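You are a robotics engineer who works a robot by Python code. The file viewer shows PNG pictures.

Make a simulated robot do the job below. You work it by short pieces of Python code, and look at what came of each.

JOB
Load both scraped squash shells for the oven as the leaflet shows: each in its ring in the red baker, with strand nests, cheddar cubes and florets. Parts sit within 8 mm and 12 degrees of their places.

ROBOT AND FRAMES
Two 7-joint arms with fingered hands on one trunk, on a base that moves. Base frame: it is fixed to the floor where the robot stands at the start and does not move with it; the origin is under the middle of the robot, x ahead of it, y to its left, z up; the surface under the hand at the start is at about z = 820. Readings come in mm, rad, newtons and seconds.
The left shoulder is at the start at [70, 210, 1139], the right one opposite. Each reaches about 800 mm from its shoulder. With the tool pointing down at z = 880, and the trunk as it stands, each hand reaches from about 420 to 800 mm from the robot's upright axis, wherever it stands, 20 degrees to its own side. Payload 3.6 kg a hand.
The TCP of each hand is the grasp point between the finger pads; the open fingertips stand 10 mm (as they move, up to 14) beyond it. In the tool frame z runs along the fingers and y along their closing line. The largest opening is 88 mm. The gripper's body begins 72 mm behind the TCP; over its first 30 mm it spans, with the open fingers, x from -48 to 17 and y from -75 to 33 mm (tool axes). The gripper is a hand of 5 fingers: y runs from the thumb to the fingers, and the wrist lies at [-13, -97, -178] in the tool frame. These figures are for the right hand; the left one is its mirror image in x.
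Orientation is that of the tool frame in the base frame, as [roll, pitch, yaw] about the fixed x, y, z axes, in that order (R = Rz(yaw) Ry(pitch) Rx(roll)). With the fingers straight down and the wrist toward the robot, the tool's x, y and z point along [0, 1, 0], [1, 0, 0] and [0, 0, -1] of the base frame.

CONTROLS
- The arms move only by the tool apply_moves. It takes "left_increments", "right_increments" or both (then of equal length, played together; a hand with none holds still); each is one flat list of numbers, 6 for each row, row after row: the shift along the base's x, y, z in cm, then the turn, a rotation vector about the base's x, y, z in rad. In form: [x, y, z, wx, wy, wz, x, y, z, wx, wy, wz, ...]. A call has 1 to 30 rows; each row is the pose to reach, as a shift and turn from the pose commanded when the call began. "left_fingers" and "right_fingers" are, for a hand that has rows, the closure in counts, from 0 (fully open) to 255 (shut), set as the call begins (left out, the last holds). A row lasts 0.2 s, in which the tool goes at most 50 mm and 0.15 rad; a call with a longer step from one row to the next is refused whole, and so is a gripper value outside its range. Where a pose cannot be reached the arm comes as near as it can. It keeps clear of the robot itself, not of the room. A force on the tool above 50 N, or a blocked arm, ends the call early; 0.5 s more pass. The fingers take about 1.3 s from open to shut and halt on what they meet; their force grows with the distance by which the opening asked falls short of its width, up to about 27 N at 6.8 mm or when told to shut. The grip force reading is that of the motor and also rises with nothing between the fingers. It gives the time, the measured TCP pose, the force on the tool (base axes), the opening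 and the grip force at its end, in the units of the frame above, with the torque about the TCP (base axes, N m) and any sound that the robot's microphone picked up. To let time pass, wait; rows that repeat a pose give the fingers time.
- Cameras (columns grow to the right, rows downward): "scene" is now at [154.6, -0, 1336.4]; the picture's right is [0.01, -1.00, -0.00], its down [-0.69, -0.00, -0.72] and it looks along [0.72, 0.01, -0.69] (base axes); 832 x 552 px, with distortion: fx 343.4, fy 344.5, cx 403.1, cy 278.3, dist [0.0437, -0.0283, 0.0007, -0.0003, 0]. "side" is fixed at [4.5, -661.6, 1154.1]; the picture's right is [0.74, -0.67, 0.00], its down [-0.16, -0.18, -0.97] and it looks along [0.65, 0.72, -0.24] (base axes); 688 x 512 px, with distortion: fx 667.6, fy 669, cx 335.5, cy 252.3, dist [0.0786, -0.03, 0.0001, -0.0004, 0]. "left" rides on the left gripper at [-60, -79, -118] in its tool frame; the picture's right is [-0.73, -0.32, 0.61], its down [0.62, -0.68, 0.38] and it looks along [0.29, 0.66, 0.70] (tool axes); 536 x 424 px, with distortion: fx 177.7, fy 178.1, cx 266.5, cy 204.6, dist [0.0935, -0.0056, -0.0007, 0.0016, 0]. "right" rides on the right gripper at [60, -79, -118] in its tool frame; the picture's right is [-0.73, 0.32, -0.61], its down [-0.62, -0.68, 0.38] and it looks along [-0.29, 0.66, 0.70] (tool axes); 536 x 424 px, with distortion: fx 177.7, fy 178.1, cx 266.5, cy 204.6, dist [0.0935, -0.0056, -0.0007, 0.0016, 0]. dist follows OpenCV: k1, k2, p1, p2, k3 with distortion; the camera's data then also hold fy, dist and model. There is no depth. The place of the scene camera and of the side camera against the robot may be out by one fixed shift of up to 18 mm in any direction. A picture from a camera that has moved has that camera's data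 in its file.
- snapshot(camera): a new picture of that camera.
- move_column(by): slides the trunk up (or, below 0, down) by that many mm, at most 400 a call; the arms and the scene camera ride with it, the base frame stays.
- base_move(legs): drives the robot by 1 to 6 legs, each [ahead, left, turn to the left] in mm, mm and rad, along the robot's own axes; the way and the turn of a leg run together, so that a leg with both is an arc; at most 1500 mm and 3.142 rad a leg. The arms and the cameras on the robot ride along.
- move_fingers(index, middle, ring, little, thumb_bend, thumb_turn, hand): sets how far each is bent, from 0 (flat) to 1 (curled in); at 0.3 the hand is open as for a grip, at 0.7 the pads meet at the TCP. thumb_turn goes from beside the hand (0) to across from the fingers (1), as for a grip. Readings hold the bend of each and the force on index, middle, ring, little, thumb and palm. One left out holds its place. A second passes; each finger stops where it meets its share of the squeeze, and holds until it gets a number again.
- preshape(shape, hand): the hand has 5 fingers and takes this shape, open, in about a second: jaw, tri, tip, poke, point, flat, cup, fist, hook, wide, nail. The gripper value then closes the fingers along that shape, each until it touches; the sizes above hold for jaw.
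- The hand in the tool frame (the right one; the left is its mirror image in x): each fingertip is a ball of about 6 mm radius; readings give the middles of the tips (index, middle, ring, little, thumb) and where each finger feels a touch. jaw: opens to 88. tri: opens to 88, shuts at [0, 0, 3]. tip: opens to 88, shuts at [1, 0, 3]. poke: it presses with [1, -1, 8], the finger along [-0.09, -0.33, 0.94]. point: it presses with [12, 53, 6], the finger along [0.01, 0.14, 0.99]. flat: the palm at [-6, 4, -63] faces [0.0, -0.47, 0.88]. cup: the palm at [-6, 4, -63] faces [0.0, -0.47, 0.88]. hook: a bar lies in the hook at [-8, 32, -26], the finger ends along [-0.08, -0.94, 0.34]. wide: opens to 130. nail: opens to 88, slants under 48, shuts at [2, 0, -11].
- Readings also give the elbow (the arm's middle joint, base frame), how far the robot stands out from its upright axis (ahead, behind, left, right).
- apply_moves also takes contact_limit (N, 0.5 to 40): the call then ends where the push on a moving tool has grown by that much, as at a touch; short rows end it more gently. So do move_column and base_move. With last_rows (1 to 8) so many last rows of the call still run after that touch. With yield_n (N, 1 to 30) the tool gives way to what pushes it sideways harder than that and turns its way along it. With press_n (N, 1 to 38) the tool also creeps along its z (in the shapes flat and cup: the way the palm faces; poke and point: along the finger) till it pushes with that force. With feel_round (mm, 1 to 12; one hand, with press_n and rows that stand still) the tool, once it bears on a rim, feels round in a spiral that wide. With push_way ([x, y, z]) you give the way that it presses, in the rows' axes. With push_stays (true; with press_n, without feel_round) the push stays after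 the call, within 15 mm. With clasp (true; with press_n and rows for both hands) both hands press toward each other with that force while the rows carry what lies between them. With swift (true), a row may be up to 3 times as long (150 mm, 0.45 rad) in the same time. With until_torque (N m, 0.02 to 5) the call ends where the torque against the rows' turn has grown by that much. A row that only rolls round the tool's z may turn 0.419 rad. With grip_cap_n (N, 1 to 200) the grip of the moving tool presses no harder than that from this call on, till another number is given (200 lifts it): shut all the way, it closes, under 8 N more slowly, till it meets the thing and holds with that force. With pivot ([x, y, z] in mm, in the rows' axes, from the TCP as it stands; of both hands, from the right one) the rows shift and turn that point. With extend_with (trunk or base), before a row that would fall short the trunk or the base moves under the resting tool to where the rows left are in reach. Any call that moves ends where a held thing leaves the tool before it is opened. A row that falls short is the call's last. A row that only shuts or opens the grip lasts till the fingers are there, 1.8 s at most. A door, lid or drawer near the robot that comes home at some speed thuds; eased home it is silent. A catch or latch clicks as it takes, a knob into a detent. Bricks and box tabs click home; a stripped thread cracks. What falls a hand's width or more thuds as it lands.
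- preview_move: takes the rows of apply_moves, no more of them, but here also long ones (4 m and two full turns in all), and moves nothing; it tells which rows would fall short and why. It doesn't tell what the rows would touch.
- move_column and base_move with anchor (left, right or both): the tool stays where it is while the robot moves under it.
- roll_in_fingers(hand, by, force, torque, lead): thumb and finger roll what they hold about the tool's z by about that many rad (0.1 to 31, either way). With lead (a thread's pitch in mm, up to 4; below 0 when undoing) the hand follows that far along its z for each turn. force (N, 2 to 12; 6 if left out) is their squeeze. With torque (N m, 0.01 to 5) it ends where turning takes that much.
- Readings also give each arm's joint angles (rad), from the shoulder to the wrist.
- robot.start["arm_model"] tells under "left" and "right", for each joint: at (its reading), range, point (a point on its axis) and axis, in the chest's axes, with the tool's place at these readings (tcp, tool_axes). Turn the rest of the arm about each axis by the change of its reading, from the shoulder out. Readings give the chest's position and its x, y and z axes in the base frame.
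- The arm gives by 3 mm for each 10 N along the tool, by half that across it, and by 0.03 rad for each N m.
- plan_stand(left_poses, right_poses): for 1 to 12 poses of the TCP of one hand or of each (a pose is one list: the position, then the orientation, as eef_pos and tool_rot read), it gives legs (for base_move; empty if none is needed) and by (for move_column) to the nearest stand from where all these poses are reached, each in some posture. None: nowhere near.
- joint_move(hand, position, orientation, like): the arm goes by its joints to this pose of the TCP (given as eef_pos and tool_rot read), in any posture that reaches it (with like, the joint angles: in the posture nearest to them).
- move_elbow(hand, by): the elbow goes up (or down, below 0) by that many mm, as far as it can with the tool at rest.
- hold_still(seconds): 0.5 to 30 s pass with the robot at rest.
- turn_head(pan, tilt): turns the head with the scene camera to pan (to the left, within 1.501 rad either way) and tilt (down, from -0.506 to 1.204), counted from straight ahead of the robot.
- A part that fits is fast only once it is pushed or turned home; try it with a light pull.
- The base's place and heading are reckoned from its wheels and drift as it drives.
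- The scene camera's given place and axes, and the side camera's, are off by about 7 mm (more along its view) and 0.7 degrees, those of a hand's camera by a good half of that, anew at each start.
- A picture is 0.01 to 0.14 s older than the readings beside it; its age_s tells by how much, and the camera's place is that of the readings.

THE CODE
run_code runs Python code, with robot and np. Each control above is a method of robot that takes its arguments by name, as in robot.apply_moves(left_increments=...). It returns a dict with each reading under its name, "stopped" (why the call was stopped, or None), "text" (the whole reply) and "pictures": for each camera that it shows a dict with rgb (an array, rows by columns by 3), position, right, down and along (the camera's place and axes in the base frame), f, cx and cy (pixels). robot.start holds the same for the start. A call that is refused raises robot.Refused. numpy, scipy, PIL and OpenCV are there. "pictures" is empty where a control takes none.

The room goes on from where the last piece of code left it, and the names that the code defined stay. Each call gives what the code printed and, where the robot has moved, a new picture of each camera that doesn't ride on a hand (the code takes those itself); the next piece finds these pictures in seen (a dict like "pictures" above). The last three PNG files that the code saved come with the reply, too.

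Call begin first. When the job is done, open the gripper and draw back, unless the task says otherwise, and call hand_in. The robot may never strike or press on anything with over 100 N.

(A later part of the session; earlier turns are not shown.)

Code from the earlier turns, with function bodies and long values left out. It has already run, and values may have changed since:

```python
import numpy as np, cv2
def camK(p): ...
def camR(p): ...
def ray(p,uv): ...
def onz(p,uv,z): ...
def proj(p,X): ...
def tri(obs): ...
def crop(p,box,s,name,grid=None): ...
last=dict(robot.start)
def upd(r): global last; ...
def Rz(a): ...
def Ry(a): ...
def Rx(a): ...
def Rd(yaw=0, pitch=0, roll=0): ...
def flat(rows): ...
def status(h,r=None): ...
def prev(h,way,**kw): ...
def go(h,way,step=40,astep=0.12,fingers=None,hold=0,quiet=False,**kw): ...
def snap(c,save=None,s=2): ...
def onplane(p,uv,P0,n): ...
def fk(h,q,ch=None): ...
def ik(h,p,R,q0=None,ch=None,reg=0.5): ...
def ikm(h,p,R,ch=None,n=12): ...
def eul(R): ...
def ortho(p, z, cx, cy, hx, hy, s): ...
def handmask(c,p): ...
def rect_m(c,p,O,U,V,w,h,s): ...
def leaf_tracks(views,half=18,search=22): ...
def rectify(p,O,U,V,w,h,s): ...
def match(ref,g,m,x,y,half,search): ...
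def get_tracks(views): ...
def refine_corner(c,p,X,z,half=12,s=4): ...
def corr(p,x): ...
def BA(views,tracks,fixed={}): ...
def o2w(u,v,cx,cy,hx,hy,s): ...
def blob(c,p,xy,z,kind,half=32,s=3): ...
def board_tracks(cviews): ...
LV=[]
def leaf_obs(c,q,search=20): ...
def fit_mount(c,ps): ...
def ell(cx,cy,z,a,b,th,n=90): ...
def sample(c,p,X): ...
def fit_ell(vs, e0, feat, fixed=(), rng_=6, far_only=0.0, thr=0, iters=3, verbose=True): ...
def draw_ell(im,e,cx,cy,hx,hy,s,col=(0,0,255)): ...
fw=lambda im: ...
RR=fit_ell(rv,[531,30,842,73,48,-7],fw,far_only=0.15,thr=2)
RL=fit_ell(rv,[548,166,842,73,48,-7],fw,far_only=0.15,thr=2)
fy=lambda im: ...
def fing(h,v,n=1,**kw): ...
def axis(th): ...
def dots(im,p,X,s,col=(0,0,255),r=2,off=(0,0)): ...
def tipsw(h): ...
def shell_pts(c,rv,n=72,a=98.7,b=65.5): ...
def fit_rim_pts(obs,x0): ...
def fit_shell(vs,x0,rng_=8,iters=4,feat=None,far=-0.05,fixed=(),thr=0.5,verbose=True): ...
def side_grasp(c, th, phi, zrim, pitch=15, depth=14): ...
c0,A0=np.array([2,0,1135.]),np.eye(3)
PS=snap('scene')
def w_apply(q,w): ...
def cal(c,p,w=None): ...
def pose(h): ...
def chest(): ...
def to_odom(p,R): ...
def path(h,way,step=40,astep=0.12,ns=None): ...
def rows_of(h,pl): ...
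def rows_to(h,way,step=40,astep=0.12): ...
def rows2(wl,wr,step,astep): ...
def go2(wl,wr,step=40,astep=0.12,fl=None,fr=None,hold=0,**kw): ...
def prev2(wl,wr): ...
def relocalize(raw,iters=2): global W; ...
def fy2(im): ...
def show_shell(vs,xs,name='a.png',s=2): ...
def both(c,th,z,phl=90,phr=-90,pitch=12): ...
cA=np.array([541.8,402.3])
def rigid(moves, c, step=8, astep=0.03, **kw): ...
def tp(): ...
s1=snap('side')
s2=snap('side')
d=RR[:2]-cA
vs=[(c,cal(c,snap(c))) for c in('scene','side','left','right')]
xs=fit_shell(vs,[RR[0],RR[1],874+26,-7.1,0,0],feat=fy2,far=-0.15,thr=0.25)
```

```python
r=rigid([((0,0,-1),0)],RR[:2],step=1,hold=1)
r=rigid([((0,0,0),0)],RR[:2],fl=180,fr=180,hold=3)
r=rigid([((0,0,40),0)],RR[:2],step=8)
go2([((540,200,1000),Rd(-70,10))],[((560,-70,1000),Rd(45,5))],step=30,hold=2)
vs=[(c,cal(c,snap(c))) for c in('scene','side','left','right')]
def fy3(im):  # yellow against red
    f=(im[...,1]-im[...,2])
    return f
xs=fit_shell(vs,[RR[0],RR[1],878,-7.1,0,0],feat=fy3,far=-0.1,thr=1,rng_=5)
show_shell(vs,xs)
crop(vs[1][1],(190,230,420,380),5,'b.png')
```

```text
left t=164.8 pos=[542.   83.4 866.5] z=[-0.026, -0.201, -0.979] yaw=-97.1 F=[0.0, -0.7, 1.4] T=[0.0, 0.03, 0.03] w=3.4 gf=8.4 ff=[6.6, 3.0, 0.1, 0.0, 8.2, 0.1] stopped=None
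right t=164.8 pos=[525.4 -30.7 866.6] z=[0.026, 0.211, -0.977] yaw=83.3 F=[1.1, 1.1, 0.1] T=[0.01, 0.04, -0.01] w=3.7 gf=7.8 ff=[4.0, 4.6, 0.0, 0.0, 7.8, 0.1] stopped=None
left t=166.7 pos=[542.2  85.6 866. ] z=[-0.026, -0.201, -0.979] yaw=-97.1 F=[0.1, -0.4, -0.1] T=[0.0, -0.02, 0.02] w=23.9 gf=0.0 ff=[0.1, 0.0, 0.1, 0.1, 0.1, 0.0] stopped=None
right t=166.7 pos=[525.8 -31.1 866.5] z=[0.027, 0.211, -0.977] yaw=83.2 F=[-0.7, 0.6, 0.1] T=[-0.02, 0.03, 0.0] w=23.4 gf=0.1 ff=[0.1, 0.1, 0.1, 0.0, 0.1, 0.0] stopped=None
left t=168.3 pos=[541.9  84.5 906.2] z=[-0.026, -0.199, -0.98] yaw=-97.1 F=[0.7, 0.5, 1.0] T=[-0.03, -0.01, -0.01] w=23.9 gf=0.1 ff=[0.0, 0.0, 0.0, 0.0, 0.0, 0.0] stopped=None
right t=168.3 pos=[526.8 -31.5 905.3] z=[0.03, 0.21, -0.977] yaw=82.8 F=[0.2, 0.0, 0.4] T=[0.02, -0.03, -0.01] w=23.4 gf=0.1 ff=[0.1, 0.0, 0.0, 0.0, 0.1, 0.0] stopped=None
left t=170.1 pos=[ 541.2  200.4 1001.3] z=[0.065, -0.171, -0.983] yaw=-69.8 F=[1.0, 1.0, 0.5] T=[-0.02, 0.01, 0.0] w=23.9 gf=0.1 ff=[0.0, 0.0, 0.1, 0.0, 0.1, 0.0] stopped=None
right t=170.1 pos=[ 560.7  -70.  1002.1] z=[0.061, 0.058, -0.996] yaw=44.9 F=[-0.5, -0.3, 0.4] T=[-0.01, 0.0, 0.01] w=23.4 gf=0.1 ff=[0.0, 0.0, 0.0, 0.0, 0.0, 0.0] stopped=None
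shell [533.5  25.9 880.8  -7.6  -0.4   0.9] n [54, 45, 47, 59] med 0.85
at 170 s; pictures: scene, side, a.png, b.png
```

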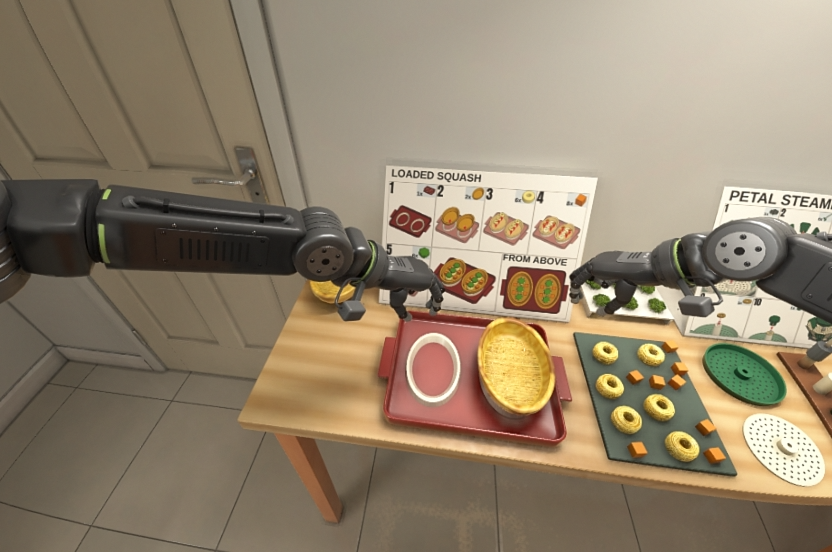

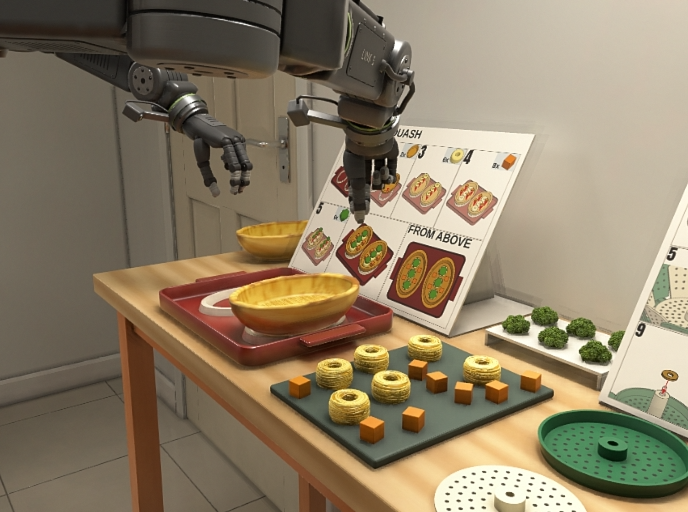

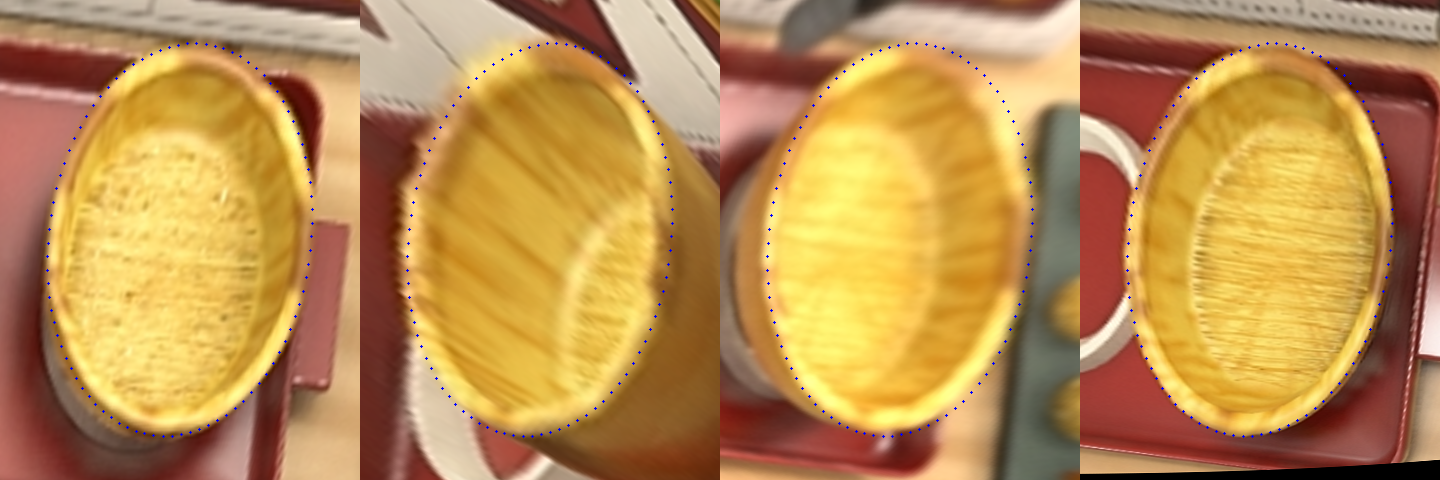

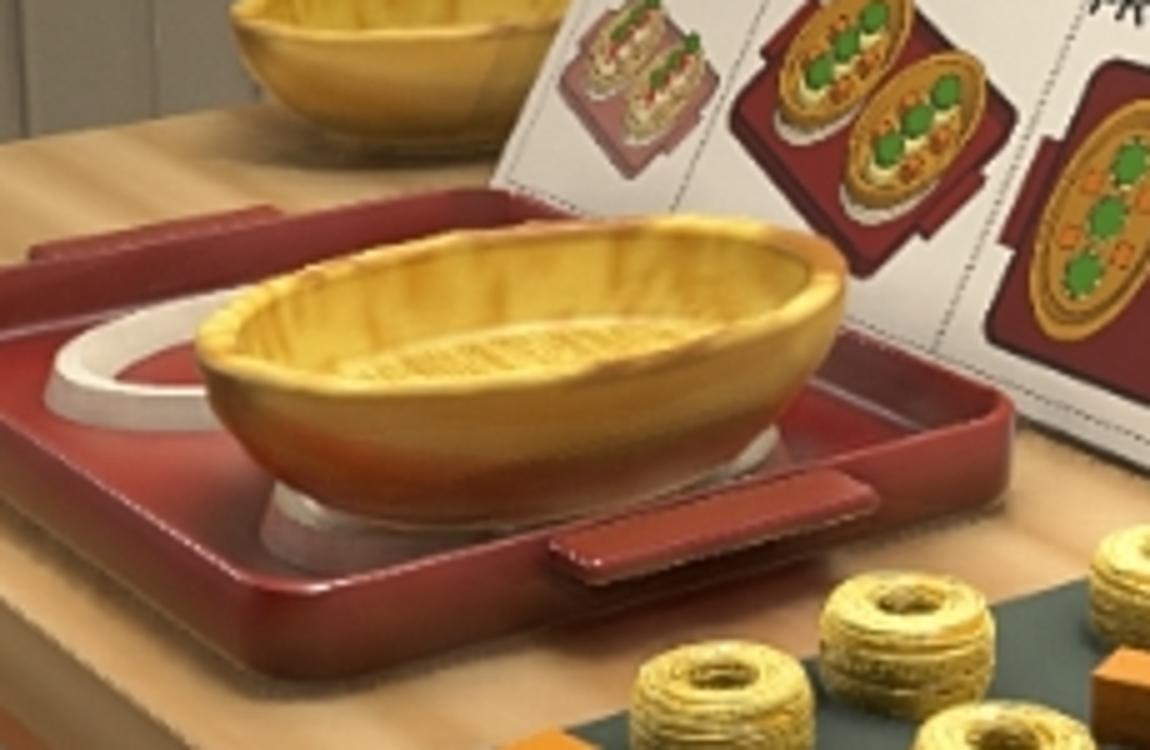

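```python
SHR=xs.copy()
go2([((560,330,1020),Rd(-35,15)),((720,420,990),Rd(-10,22))],[((520,-70,1010),Rd(55,8)),((500,-70,1020),Rd(55,8))],step=30,hold=2)
print(last['left_joint angles'],last['left_elbow'])
vs=[(c,cal(c,snap(c))) for c in('scene','side','left')]+[('left',cal('left',LV[4],np.zeros(3))),('left',cal('left',LV[1],np.zeros(3))),('scene',cal('scene',PS))]
xs=fit_shell(vs,[781,373,875,-8,0,0],fixed=(2,4,5),feat=fy2,far=-0.15,thr=0.25)
show_shell([vs[i] for i in(2,3,4,5)],xs)
```

```text
left t=174.0 pos=[718.1 420.1 988.6] z=[0.366, -0.064, -0.928] yaw=-10.1 F=[-0.9, 0.0, 0.3] T=[-0.02, 0.03, 0.01] w=23.9 gf=0.1 ff=[0.0, 0.0, 0.0, 0.0, 0.0, 0.0] stopped=None
right t=174.0 pos=[ 498.1  -70.3 1018. ] z=[0.081, 0.109, -0.991] yaw=55.0 F=[1.3, 0.8, 0.1] T=[0.03, 0.01, -0.01] w=23.4 gf=0.1 ff=[0.1, 0.1, 0.0, 0.0, 0.0, 0.0] stopped=None
[1.532, 0.805, -1.82, 1.562, 0.538, -0.595, 1.246] [340.9, 631.9, 1196.7]
shell [781.8 377.1 875.  -12.    0.    0. ] n [56, 34, 58, 65, 62, 56] med 2.1
at 174 s; pictures: scene, side, a.png
```

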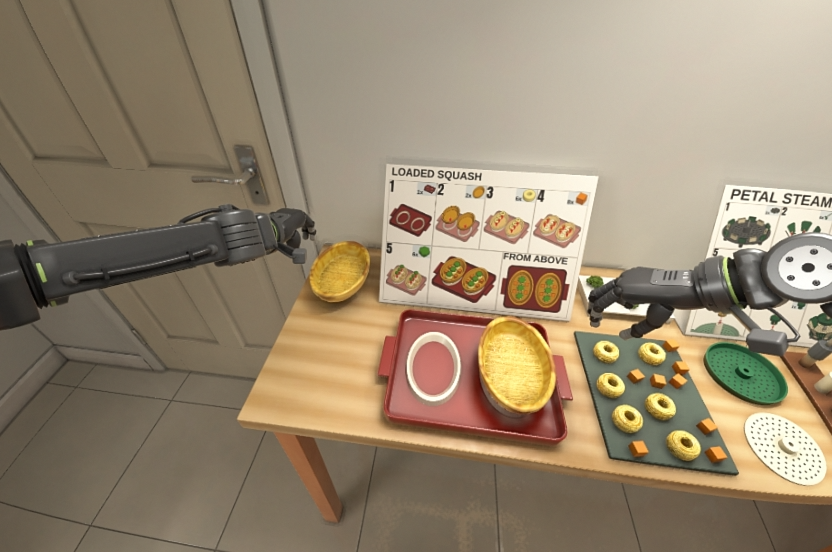

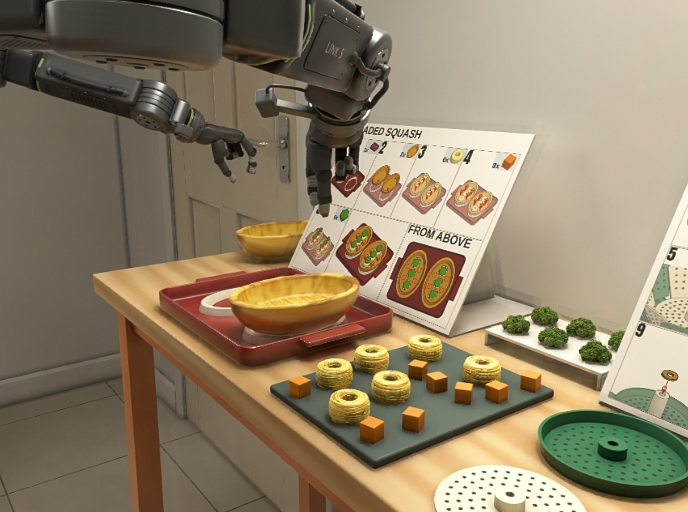

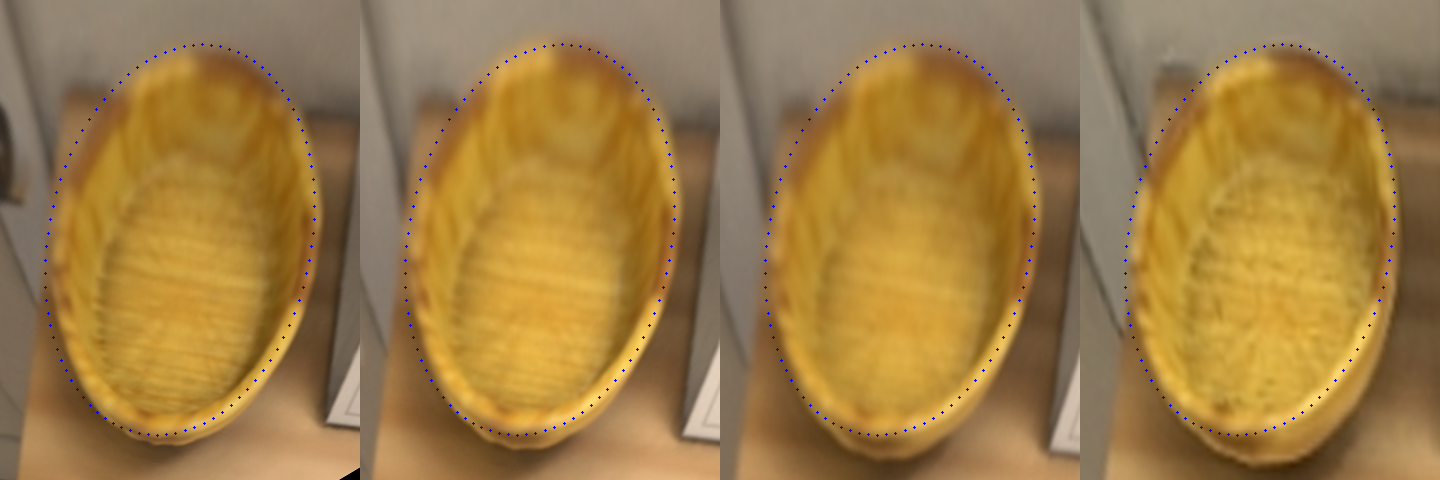

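```python
cB=np.array([781,374.7]); thB=-10
g,Rg=side_grasp(cB,thB,180,874,pitch=24,depth=15); print(g)
app=Rg[:,2]
end=g+np.array([-222,22,0])
r=prev('left',[(g-app*55,Rg),(g,None),(end,Rd(-7,24))])
if 'short' not in r['text']:
    go('left',[(g-app*55,Rg)],step=25,fingers=135,hold=1)
    r=go('left',[(g,Rg)],step=6,contact_limit=3)
    if not r['stopped']:
        fing('left',255,n=2,grip_cap_n=5); status('left'); print([last['left_fingertips'][i] for i in(0,1,4)])
        p,R=pose('left')
        r=go('left',[(p+[-60,8,0.5],Rd(-9,24))],step=5,contact_limit=8); print([last['left_fingertips'][i] for i in(0,1,4)])
snap('left','a.png');
```

```text
[693.6 390.1 861.7]
every row is in reach
left fingertips at the last pose, as now bent (base frame): [[490.0, 401.0, 865.0], [491.0, 416.0, 866.0], [450.0, 435.0, 901.0], [448.0, 444.0, 906.0], [455.0, 413.0, 851.0]]
left t=175.4 pos=[671.6 393.3 912. ] z=[0.398, -0.07, -0.914] yaw=-9.9 F=[0.0, 0.0, -0.1] T=[-0.03, 0.01, 0.01] w=39.0 gf=0.1 ff=[0.0, 0.1, 0.0, 0.0, 0.0, 0.1] stopped=None
left t=178.1 pos=[693.5 389.5 862. ] z=[0.398, -0.07, -0.914] yaw=-9.9 F=[0.0, -0.5, -0.1] T=[0.0, 0.03, -0.02] w=39.0 gf=0.1 ff=[0.0, 0.0, 0.1, 0.0, 0.0, 0.0] stopped=None
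left t=180.3 pos=[693.4 389.7 861.8] z=[0.398, -0.07, -0.914] yaw=-9.9 F=[0.6, 0.5, 0.9] T=[-0.03, -0.02, 0.0] w=7.4 gf=5.1 ff=[4.0, 2.5, 0.0, 0.0, 5.7, 0.0] stopped=None
[[-6.7, 10.0, 4.0], [7.6, 11.0, 3.2], [0.0, -11.0, 2.2]]
left t=183.4 pos=[634.5 397.4 861.9] z=[0.405, -0.062, -0.912] yaw=-9.1 F=[1.0, -0.4, -0.4] T=[0.0, -0.02, -0.01] w=9.5 gf=3.9 ff=[2.2, 1.7, 0.0, 0.0, 3.8, 0.0] stopped=None
[[-7.0, 11.7, 3.4], [6.9, 11.5, 2.9], [1.3, -12.2, 2.9]]
at 183 s; pictures: scene, side, a.png
```

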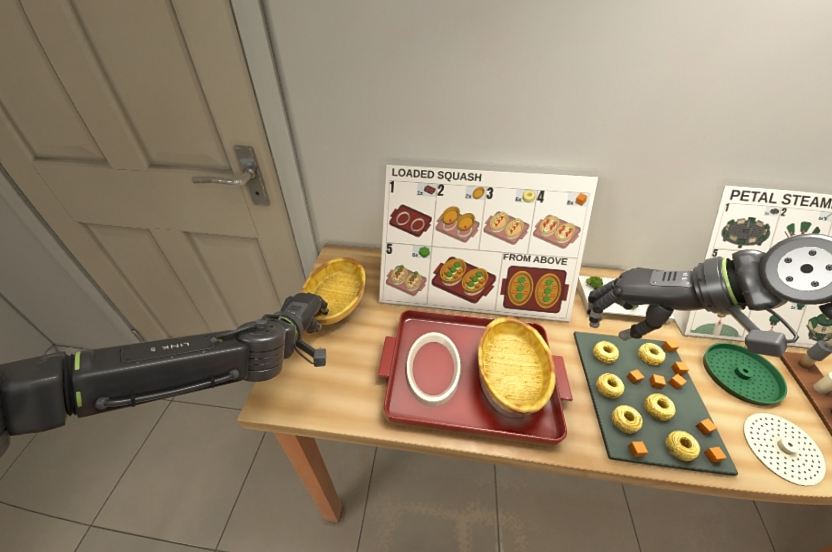

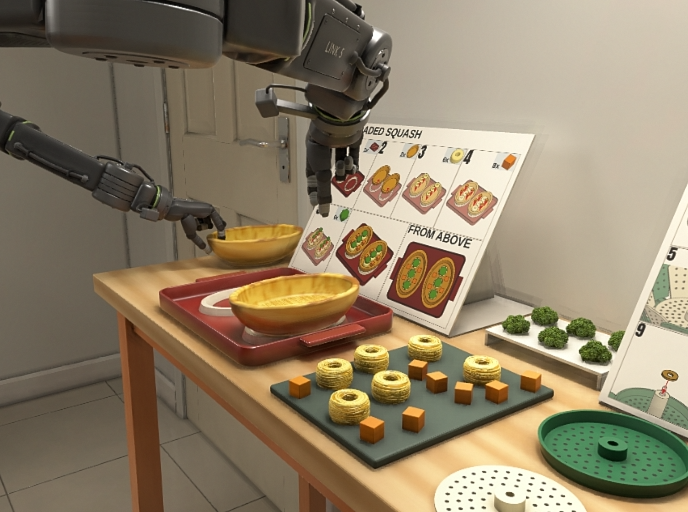

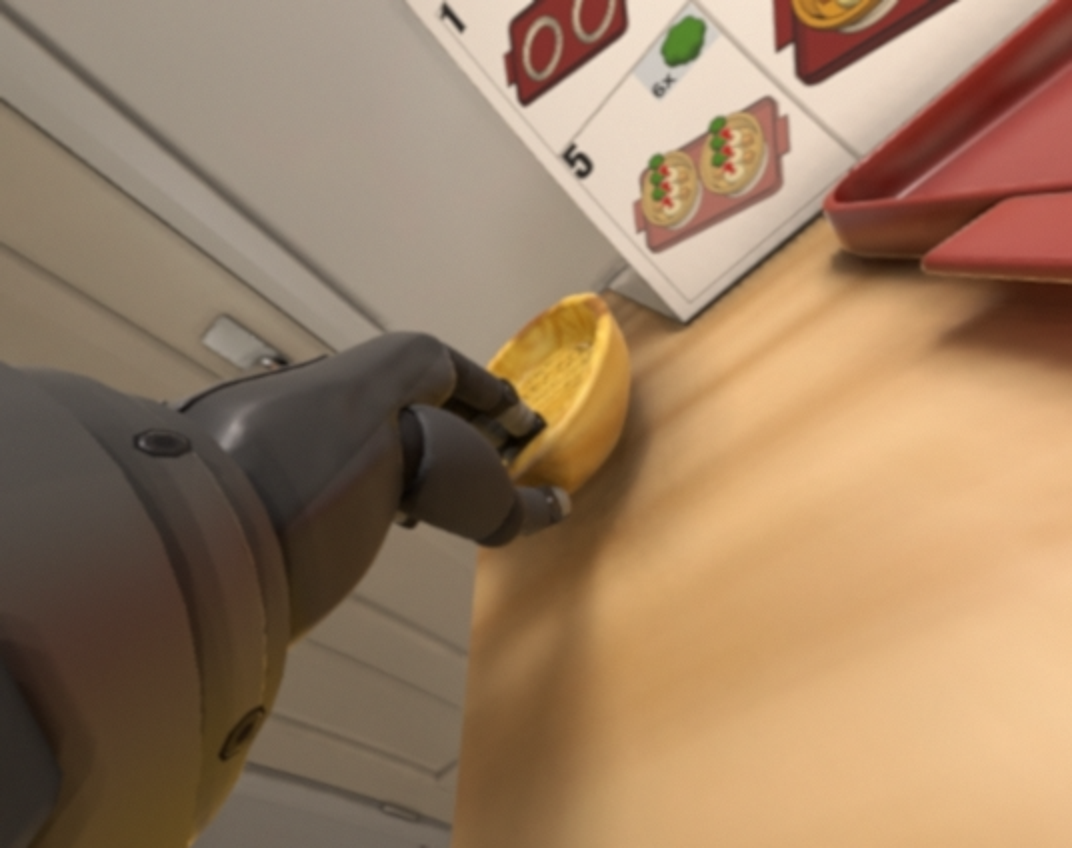

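```python
r=go('left',[((478,405,861.7),Rd(-3,22))],step=6,contact_limit=8); print([last['left_fingertips'][i] for i in(0,1,4)],last['left_joint angles'])
go('left',[(None,None)],fingers=140,hold=3)
p,R=pose('left')
go('left',[(p-R[:,2]*55,None)],step=10)
go2([((560,420,980),Rd(-20,10)),((590,430,1000),Rd(-45,8))],[((520,100,1020),Rd(60,8)),((560,250,1020),Rd(70,8))],step=30,hold=2)
print(last['left_joint angles'],last['right_joint angles'])
vs=[(c,cal(c,snap(c))) for c in('scene','side','left','right')]
xs=fit_shell(vs,[565,398,875,-4,0,0],fixed=(2,4,5),feat=fy2,far=-0.15,thr=0.25)
show_shell(vs,xs)
```

```text
left t=190.6 pos=[476.9 406.5 862.1] z=[0.372, -0.017, -0.928] yaw=-3.1 F=[0.8, 0.2, 0.7] T=[0.01, -0.01, 0.0] w=9.0 gf=3.2 ff=[2.7, 2.9, 0.0, 0.0, 3.8, 0.1] stopped=None
[[-8.1, 10.9, 3.5], [8.2, 11.7, 3.3], [0.1, -11.2, 3.5]] [0.887, 1.065, -1.726, 2.251, -0.305, -1.171, 1.726]
left t=192.8 pos=[478.3 406.7 860.6] z=[0.372, -0.017, -0.928] yaw=-3.1 F=[0.4, -0.1, 0.1] T=[0.01, -0.02, 0.01] w=38.4 gf=0.1 ff=[0.0, 0.0, 0.1, 0.0, 0.1, 0.0] stopped=None
left t=194.6 pos=[456.2 405.7 912.8] z=[0.372, -0.017, -0.928] yaw=-3.1 F=[0.1, 0.1, -0.7] T=[0.0, 0.0, 0.0] w=38.4 gf=0.0 ff=[0.0, 0.0, 0.1, 0.0, 0.0, 0.0] stopped=None
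left t=198.9 pos=[591.3 430.6 999.6] z=[0.098, -0.107, -0.989] yaw=-44.7 F=[0.8, 0.6, 0.1] T=[-0.04, 0.0, 0.01] w=38.4 gf=0.1 ff=[0.0, 0.0, 0.1, 0.1, 0.0, 0.0] stopped=None
right t=198.9 pos=[ 561.1  249.5 1021.1] z=[0.046, 0.13, -0.99] yaw=70.1 F=[-0.2, 0.3, -0.9] T=[0.02, 0.01, 0.0] w=23.4 gf=0.0 ff=[0.0, 0.0, 0.0, 0.0, 0.1, 0.0] stopped=None
[1.517, 1.098, -1.686, 1.803, 1.599, -0.628, -0.122] [1.538, 0.546, -1.649, 1.707, 1.595, -0.695, -0.093]
shell [564.4 399.6 875.   -6.7   0.    0. ] n [59, 50, 79, 58] med 1.32
at 199 s; pictures: scene, side, a.png
```

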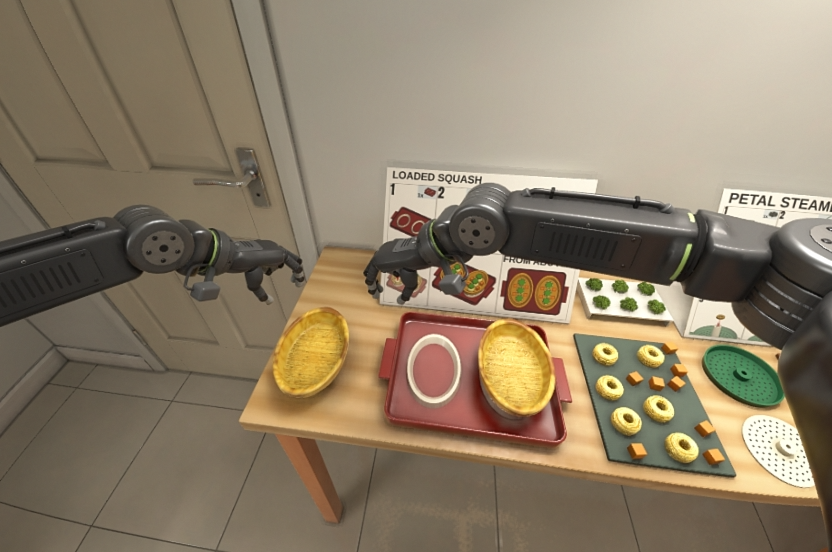

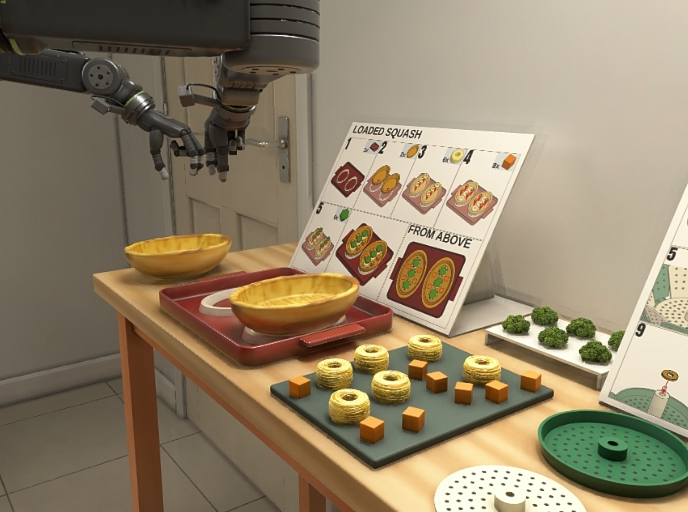

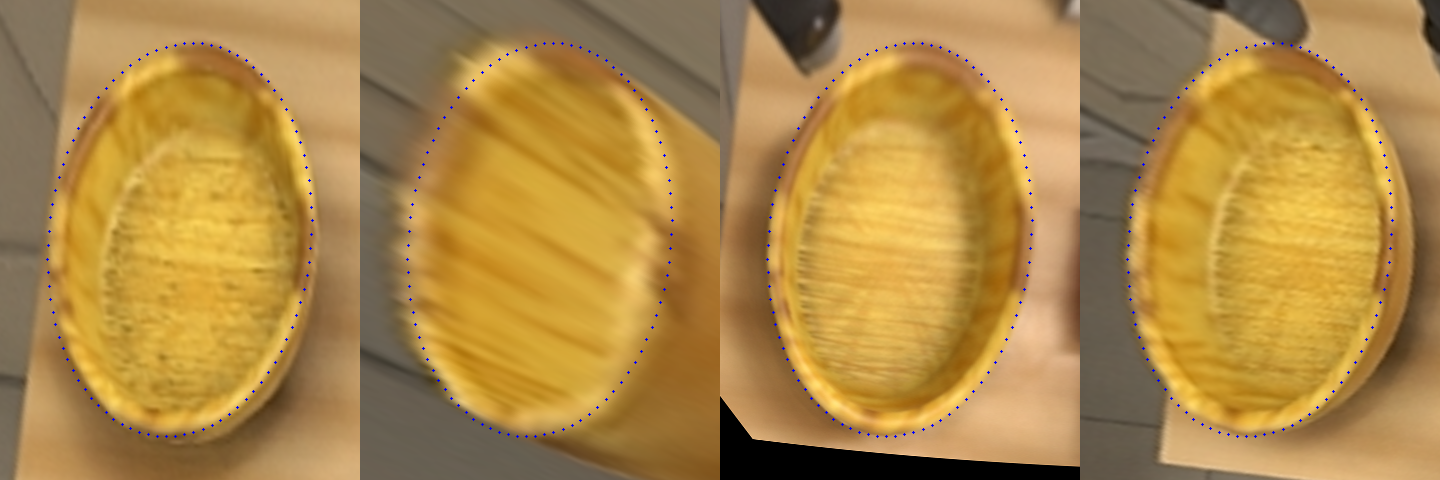

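```python
cB=np.array([564.5,399.6]); thB=-6.7
for phl in (55,62,70):
    seq=[both(cB,thB,874+70,phl,-128),both(cB,thB,874,phl,-128),both(cB,thB,874+50,phl,-128),both(RL,-7.1,874+50,phl,-128),both(RL,-7.1,879,phl,-128)]
    print(phl); prev2([s[0] for s in seq],[s[1] for s in seq])
    for i,h in enumerate(('left','right')):
        q=last[h+'_joint angles']; o=[]
        for s in seq:
            q,e,m=ik(h,s[i][0],s[i][1],q); o.append((round(float(e),1),round(float(m),2)))
        print(h,o)
```

```text
55
left hand would fall short: row 5, 6, 7, 8, 9, 10, 11 (row 5: joint 5, 6 at its end (1 is at the shoulder); short by 16.0 mm and 0.297 rad; no clear posture reaches the last pose from here; it does with the base 71.0 mm ahead and -71.0 to the left; it does with the tool turned by [-0.279, -0.436, 0.105] rad about the base axes; with extend_with the robot looks for a place from which the rows are in reach)
left fingertips at the last pose, as now bent (base frame): [[586.0, 192.0, 870.0], [600.0, 183.0, 871.0], [633.0, 212.0, 913.0], [641.0, 209.0, 918.0], [621.0, 232.0, 860.0]]
right fingertips at the last pose, as now bent (base frame): [[496.0, 149.0, 867.0], [508.0, 140.0, 868.0], [499.0,
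left [(40.9, 0.0), (43.2, 0.0), (40.8, 0.0), (11.3, 0.0), (18.9, 0.0)]
right [(0.0, 0.55), (0.0, 0.65), (0.0, 0.58), (0.0, 0.43), (0.0, 0.52)]
62
left hand would fall short: row 5, 6, 7, 8 (row 5: joint 5, 6 at its end (1 is at the shoulder); short by 10.0 mm and 0.175 rad; another posture of the arm reaches the last pose; with extend_with the robot looks for a place from which the rows are in reach)
left fingertips at the last pose, as now bent (base frame): [[579.0, 195.0, 870.0], [594.0, 188.0, 871.0], [624.0, 219.0, 913.0], [633.0, 217.0, 918.0], [610.0, 238.0, 860.0]]
right fingertips at the last pose, as now bent (base frame): [[496.0, 149.0, 867.0], [508.0, 140.0, 868.0], [499.0, 104.0, 911.0], [506.0, 97.0, 917.0], [480.0, 113.0, 860.0]]
left [(25.6, 0.0), (28.7, 0.0), (25.6, 0.0), (0.0, 0.07), (1.9, 0.0)]
right [(0.0, 0.55), (0.0, 0.65), (0.0, 0.58), (0.0, 0.43), (0.0, 0.52)]
70
left hand would fall short: row 4, 5, 6 (row 4: joint 5, 6 at its end (1 is at the shoulder); short by 3.0 mm and 0.052 rad; another posture of the arm reaches the last pose; with extend_with the robot looks for a place from which the rows are in reach)
left fingertips at the last pose, as now bent (base frame): [[571.0, 198.0, 870.0], [586.0, 192.0, 871.0], [612.0, 226.0, 913.0], [622.0, 225.0, 918.0], [597.0, 243.0, 860.0]]
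right fingertips at the last pose, as now bent (base frame): [[496.0, 149.0, 867.0], [508.0, 140.0, 868.0], [499.0, 104.0, 911.0], [506.0, 97.0, 917.0], [480.0, 113.0, 860.0]]
left [(7.8, 0.0), (11.8, 0.0), (8.1, 0.0), (0.0, 0.26), (0.0, 0.24)]
right [(0.0, 0.55), (0.0, 0.65), (0.0, 0.58), (0.0, 0.43), (0.0, 0.52)]
at 199 s; pictures: scene, side
```

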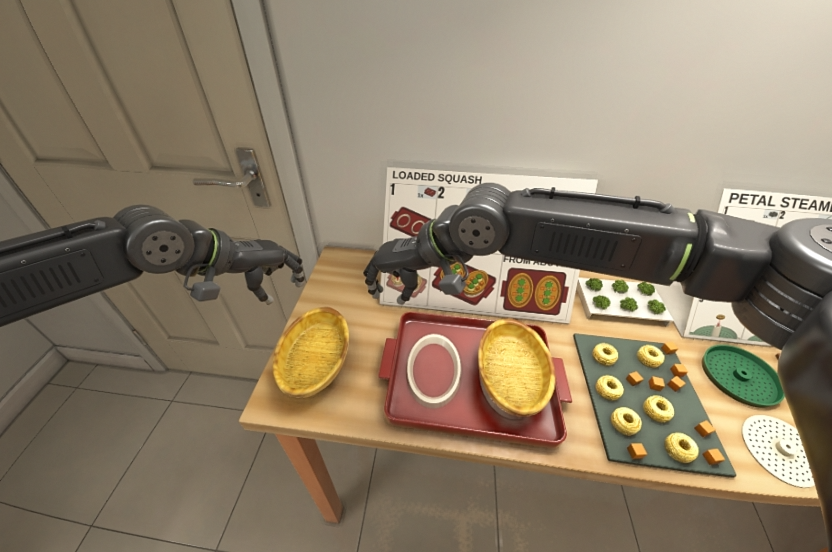

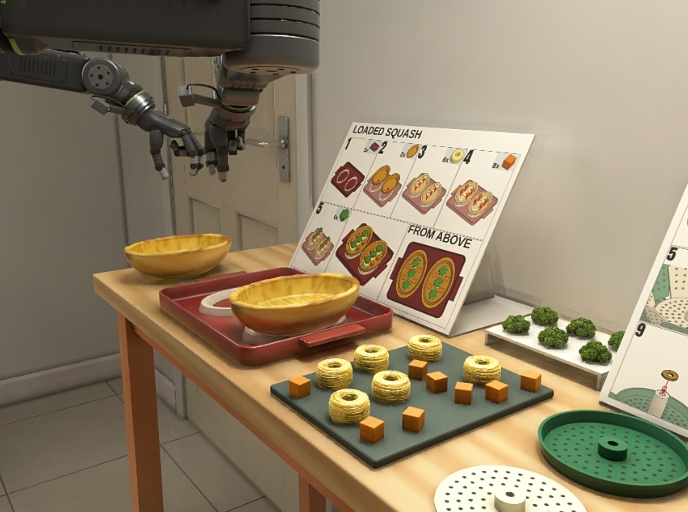

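```python
for bx,by,byaw,dz in [(40,380,0,70),(70,380,0,70),(50,400,-12,70),(70,420,-15,70),(70,420,-15,130)]:
    ch=(c0+[bx,by,dz],Rz(byaw)); print('base',bx,by,byaw,dz)
    seq=[both(cB,thB,874+70,62,-128),both(cB,thB,874,62,-128),both(cB,thB,874+50,62,-128),both(RL,-7.1,874+50,62,-128),both(RL,-7.1,879,62,-128)]
    for i,h in enumerate(('left','right')):
        q=last[h+'_joint angles']; o=[]
        for s in seq:
            q,e,m=ik(h,s[i][0],s[i][1],q,ch); o.append((round(float(e),1),round(float(m),2)))
        print('  ',h,o,np.round(q,2).tolist())
```

```text
base 40 380 0 70
   left [(0.3, 0.0), (5.7, 0.0), (0.4, 0.0), (27.8, 0.07), (37.3, 0.07)] [1.27, -0.33, -1.74, 0.2, 2.47, -1.25, -1.75]
   right [(0.0, 0.46), (0.0, 0.59), (0.0, 0.49), (0.0, 0.55), (0.0, 0.63)] [0.83, 1.31, -1.32, 1.88, 1.88, -0.45, -0.83]
base 70 380 0 70
   left [(0.0, 0.11), (0.0, 0.12), (0.0, 0.12), (5.9, 0.05), (15.8, 0.05)] [1.25, -0.35, -1.75, 0.2, 2.47, -1.27, -1.74]
   right [(0.0, 0.35), (0.0, 0.48), (0.0, 0.38), (0.0, 0.45), (0.0, 0.53)] [0.84, 1.39, -1.39, 1.98, 1.87, -0.38, -0.82]
base 50 400 -12 70
   left [(0.0, 0.19), (0.0, 0.22), (0.0, 0.21), (0.0, 0.26), (0.6, 0.16)] [1.26, -0.14, -1.7, 0.24, 2.48, -1.26, -1.72]
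   right [(0.0, 0.59), (0.0, 0.71), (0.0, 0.62), (0.0, 0.7), (0.0, 0.78)] [0.9, 1.03, -1.29, 1.73, 1.82, -0.64, -0.86]
base 70 420 -15 70
   left [(0.0, 0.29), (0.0, 0.34), (0.0, 0.32), (0.0, 0.4), (0.0, 0.38)] [1.3, 0.07, -1.74, 0.68, 2.47, -1.03, -1.55]
   right [(0.0, 0.55), (0.0, 0.67), (0.0, 0.58), (0.0, 0.68), (0.0, 0.74)] [0.9, 1.03, -1.27, 1.73, 1.86, -0.67, -0.93]
base 70 420 -15 130
   left [(0.0, 0.31), (0.0, 0.33), (0.0, 0.34), (0.0, 0.37), (3.1, 0.17)] [1.15, -0.15, -1.69, 0.2, 2.47, -1.17, -1.79]
   right [(0.0, 0.65), (0.0, 0.81), (0.0, 0.69), (0.0, 0.72), (0.0, 0.75)] [0.73, 0.94, -1.18, 1.58, 1.85, -0.66, -1.08]
at 199 s; pictures: none, as the robot has not moved
```

```python
print(onz(cal('scene',PS),[(0,470),(70,345)],0))
r=upd(robot.base_move(legs=[[33,200,0],[0,0,np.radians(-16)]])); print(last['robot x, y, heading'],last['chest position'],r['stopped']); status('left'); status('right')
raw=[(c,snap(c)) for c in('left','right','scene')]
go2([((620,470,1010),Rd(-50,10))],[((580,200,1000),Rd(20,10))],hold=2)
raw+=[(c,snap(c)) for c in('left','right')]
relocalize(raw)
seq=[both(cB,thB,874+70,62,-128),both(cB,thB,874,62,-128),both(cB,thB,874+50,62,-128),both(RL,-7.1,874+50,62,-128),both(RL,-7.1,879,62,-128)]
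prev2([s[0] for s in seq],[s[1] for s in seq])
vs=[(c,cal(c,p)) for c,p in raw]
xs=fit_shell(vs,[564.5,399.6,875,-6.7,0,0],fixed=(2,4,5),feat=fy2,far=-0.15,thr=0.25)
show_shell(vs[:4],xs)
```

```text
[[ 598.  1741.7    0. ]
 [1168.6 1850.3    0. ]]
[74.4, 414.1, -0.275] [75.9, 416.5, 1222.0] None
left t=201.6 pos=[659.6 471.3 999.7] z=[0.065, -0.126, -0.99] yaw=-60.7 F=[0.0, -0.1, 0.0] T=[-0.01, -0.04, -0.04] w=38.4 gf=0.1 ff=[0.0, 0.0, 0.0, 0.0, 0.1, 0.0] stopped=None
right t=201.6 pos=[ 580.7  305.4 1020. ] z=[0.081, 0.114, -0.99] yaw=54.3 F=[-0.4, 0.2, 0.4] T=[0.0, 0.0, -0.02] w=23.4 gf=0.1 ff=[0.0, 0.0, 0.1, 0.1, 0.1, 0.0] stopped=None
left t=203.3 pos=[ 620.4  468.5 1010.9] z=[0.109, -0.13, -0.985] yaw=-49.9 F=[0.4, 0.1, 0.3] T=[0.03, -0.03, 0.0] w=38.4 gf=0.1 ff=[0.0, 0.0, 0.0, 0.0, 0.1, 0.0] stopped=None
right t=203.3 pos=[ 580.6  198.1 1002.1] z=[0.163, 0.061, -0.985] yaw=20.0 F=[0.3, -0.6, 0.3] T=[0.02, 0.0, 0.01] w=23.4 gf=0.1 ff=[0.0, 0.0, 0.1, 0.1, 0.0, 0.0] stopped=None
W [-0.27, 2.86, -0.19] [63, 13, 34, 66, 20] rms 0.15 shift at baker [0.1 1.1 0. ]
W [-0.27, 2.88, -0.19] [63, 13, 35, 67, 20] rms 0.15 shift at baker [0.1 1.1 0. ]
[[ 0.1  0.1 -0.5  0.3 -0.1  0.1]
 [-1.  -0.2  0.9  0.7 -1.   0.3]
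 [ 1.2  0.2  0.5 -0.3  2.1  0.1]
 [-0.2  0.1 -0.5  0.9  0.3  0. ]
 [ 0.6  0.2  0.7 -0.1  0.3 -0.3]]
every row is in reach
left fingertips at the last pose, as now bent (base frame): [[579.0, 194.0, 869.0], [594.0, 187.0, 870.0], [624.0, 219.0, 912.0], [633.0, 217.0, 917.0], [609.0, 237.0, 859.0]]
right fingertips at the last pose, as now bent (base frame): [[496.0, 148.0, 866.0], [508.0, 140.0, 867.0], [499.0, 103.0, 910.0], [506.0, 96.0, 915.0], [480.0, 112.0, 859.0]]
shell [564.3 400.2 875.   -6.4   0.    0. ] n [48, 65, 64, 57, 36] med 1.73
at 203 s; pictures: scene, side, a.png
```

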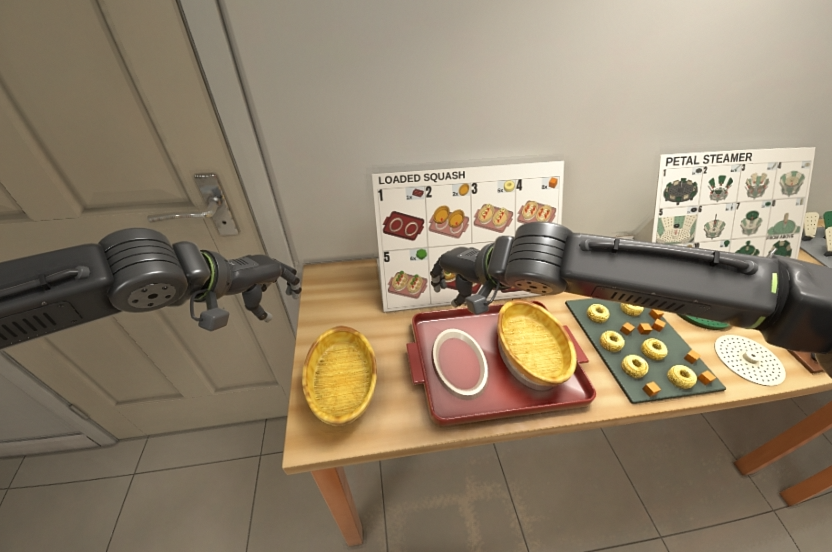

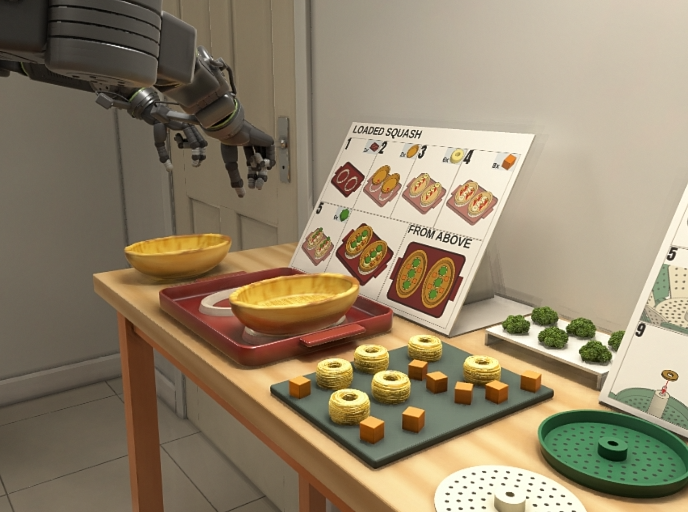

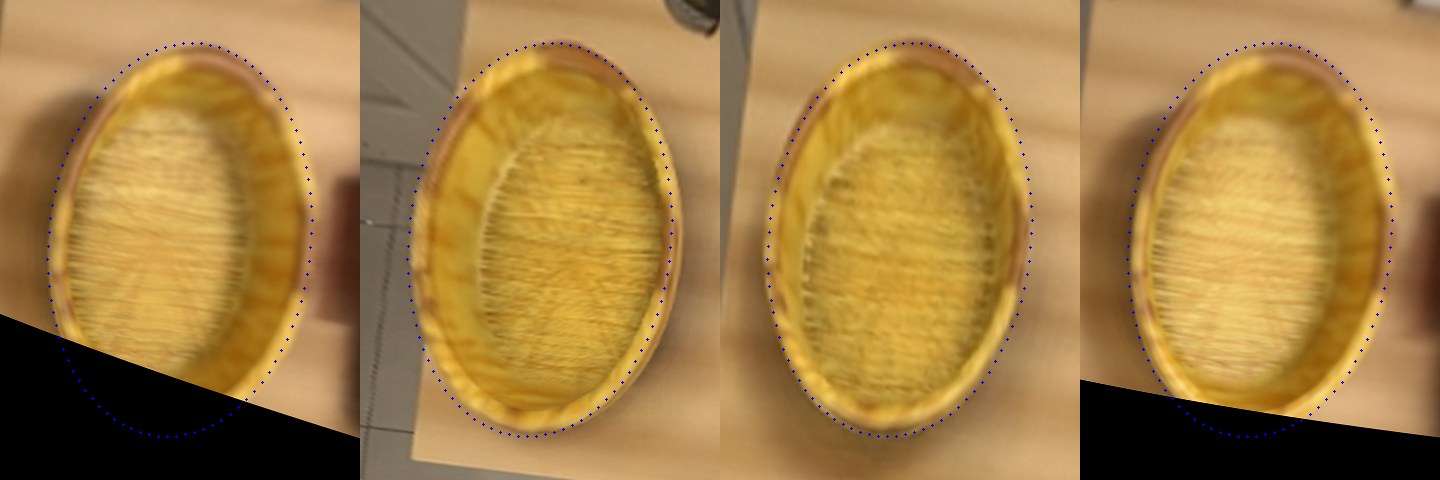

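```python
cB=np.array([564.5,399.6]); thB=-6.6
def both(c,th,z,phl=90,phr=-90,pitch=14): return side_grasp(np.array(c),th,phl,z,pitch),side_grasp(np.array(c),th,phr,z,pitch)
l,r_=both(cB,thB,874+70,62,-128)
go2([((610,480,990),Rd(-90,12)),l],[((520,300,990),Rd(45,12)),r_],step=30,fl=150,fr=150,hold=1)
print(last['left_joint angles'],last['right_joint angles'])
l,r_=both(cB,thB,872,62,-128)
r=go2([l],[r_],step=6,contact_limit=3); print(l[0],r_[0])
if not r['stopped']:
    rigid([((0,0,0),0)],cB,fl=255,fr=255,grip_cap_n=8,hold=3); tp()
    rigid([((0,0,15),0)],cB,step=3,hold=3); tp()
    s1=snap('side'); upd(robot.hold_still(seconds=3)); status('left'); status('right'); tp(); s2=snap('side')
    crop(np.vstack([s1['rgb'][195:300],s2['rgb'][195:300]]),(60,0,270,210),4,'b.png')
```

```text
left t=206.0 pos=[610.7 446.1 931.9] z=[-0.109, -0.227, -0.968] yaw=-115.9 F=[0.7, -0.4, 0.2] T=[0.02, 0.01, 0.03] w=34.9 gf=0.1 ff=[0.0, 0.1, 0.0, 0.0, 0.0, 0.0] stopped=None
right t=206.0 pos=[503.8 360.8 932.6] z=[0.14, 0.199, -0.97] yaw=56.2 F=[-0.7, 0.1, -1.2] T=[-0.02, -0.04, -0.02] w=32.4 gf=0.0 ff=[0.0, 0.0, 0.1, 0.0, 0.0, 0.1] stopped=None
[1.204, 0.838, -1.477, 1.333, 2.306, -1.168, -1.553] [1.323, 0.555, -1.784, 1.943, 0.899, -0.48, 0.424]
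left t=209.4 pos=[611.2 447.1 861.2] z=[-0.104, -0.211, -0.972] yaw=-116.5 F=[0.2, 0.0, 0.0] T=[0.01, -0.02, -0.01] w=34.9 gf=0.0 ff=[0.0, 0.0, 0.0, 0.0, 0.0, 0.0] stopped=None
right t=209.4 pos=[506.  357.2 859.8] z=[0.129, 0.201, -0.971] yaw=56.0 F=[-0.1, -0.1, -0.4] T=[0.01, -0.01, -0.02] w=32.4 gf=0.0 ff=[0.1, 0.0, 0.0, 0.1, 0.0, 0.0] stopped=None
[611.5 446.7 860.9] [505.3 359.6 860.9]
left t=212.1 pos=[610.2 446.7 860.3] z=[-0.105, -0.211, -0.972] yaw=-116.5 F=[-2.3, -1.6, 0.4] T=[0.02, 0.03, 0.02] w=3.4 gf=8.6 ff=[6.2, 4.2, 0.0, 0.0, 7.1, 0.0] stopped=None
right t=212.1 pos=[506.  357.7 859. ] z=[0.13, 0.203, -0.97] yaw=55.9 F=[3.1, 2.0, -0.3] T=[0.02, 0.05, -0.06] w=2.9 gf=7.7 ff=[7.9, 3.1, 0.0, 0.0, 6.9, 0.1] stopped=None
   left [[-8.0, 9.2, 3.4], [6.4, 10.2, 3.0], [-0.2, -7.1, 2.0]] [-1.24, -1.32, 0.24]
   right [[7.6, 9.2, 4.5], [-7.5, 9.5, 2.7], [0.5, -8.5, 2.2]] [2.05, 1.34, 0.58]
left t=213.9 pos=[611.9 447.6 874.4] z=[-0.105, -0.211, -0.972] yaw=-116.5 F=[-1.7, -1.3, -1.3] T=[0.0, 0.05, 0.02] w=2.9 gf=8.4 ff=[6.0, 3.7, 0.0, 0.1, 7.1, 0.0] stopped=None
right t=213.9 pos=[506.8 358.3 873.2] z=[0.127, 0.202, -0.971] yaw=55.9 F=[2.2, 2.1, -1.7] T=[0.06, 0.01, -0.02] w=2.3 gf=7.5 ff=[6.9, 2.7, 0.0, 0.1, 6.9, 0.1] stopped=None
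   left [[-8.0, 9.2, 3.4], [7.9, 9.1, 3.1], [-0.2, -7.1, 2.0]] [-2.72, -1.74, -1.4]
   right [[7.9, 8.1, 5.1], [-7.5, 9.5, 2.7], [-0.4, -8.5, 2.9]] [2.94, 2.07, -1.35]
left t=216.9 pos=[611.9 447.6 874.4] z=[-0.105, -0.211, -0.972] yaw=-116.5 F=[-2.6, -3.1, -1.1] T=[0.0, 0.03, 0.0] w=2.9 gf=8.1 ff=[6.0, 3.7, 0.0, 0.0, 7.1, 0.1] stopped=None
right t=216.9 pos=[506.7 358.4 873.2] z=[0.127, 0.202, -0.971] yaw=56.0 F=[3.0, 1.5, -2.1] T=[0.04, -0.01, -0.03] w=2.3 gf=7.9 ff=[6.5, 2.7, 0.0, 0.1, 6.8, 0.0] stopped=None
   left [[-8.0, 9.2, 3.4], [7.9, 9.1, 3.1], [-0.2, -7.1, 2.0]] [-2.56, -1.92, -1.39]
   right [[6.5, 7.0, 5.6], [-7.5, 9.5, 2.7], [-0.4, -8.5, 2.9]] [2.68, 1.92, -1.3]
at 217 s; pictures: scene, side, b.png
```

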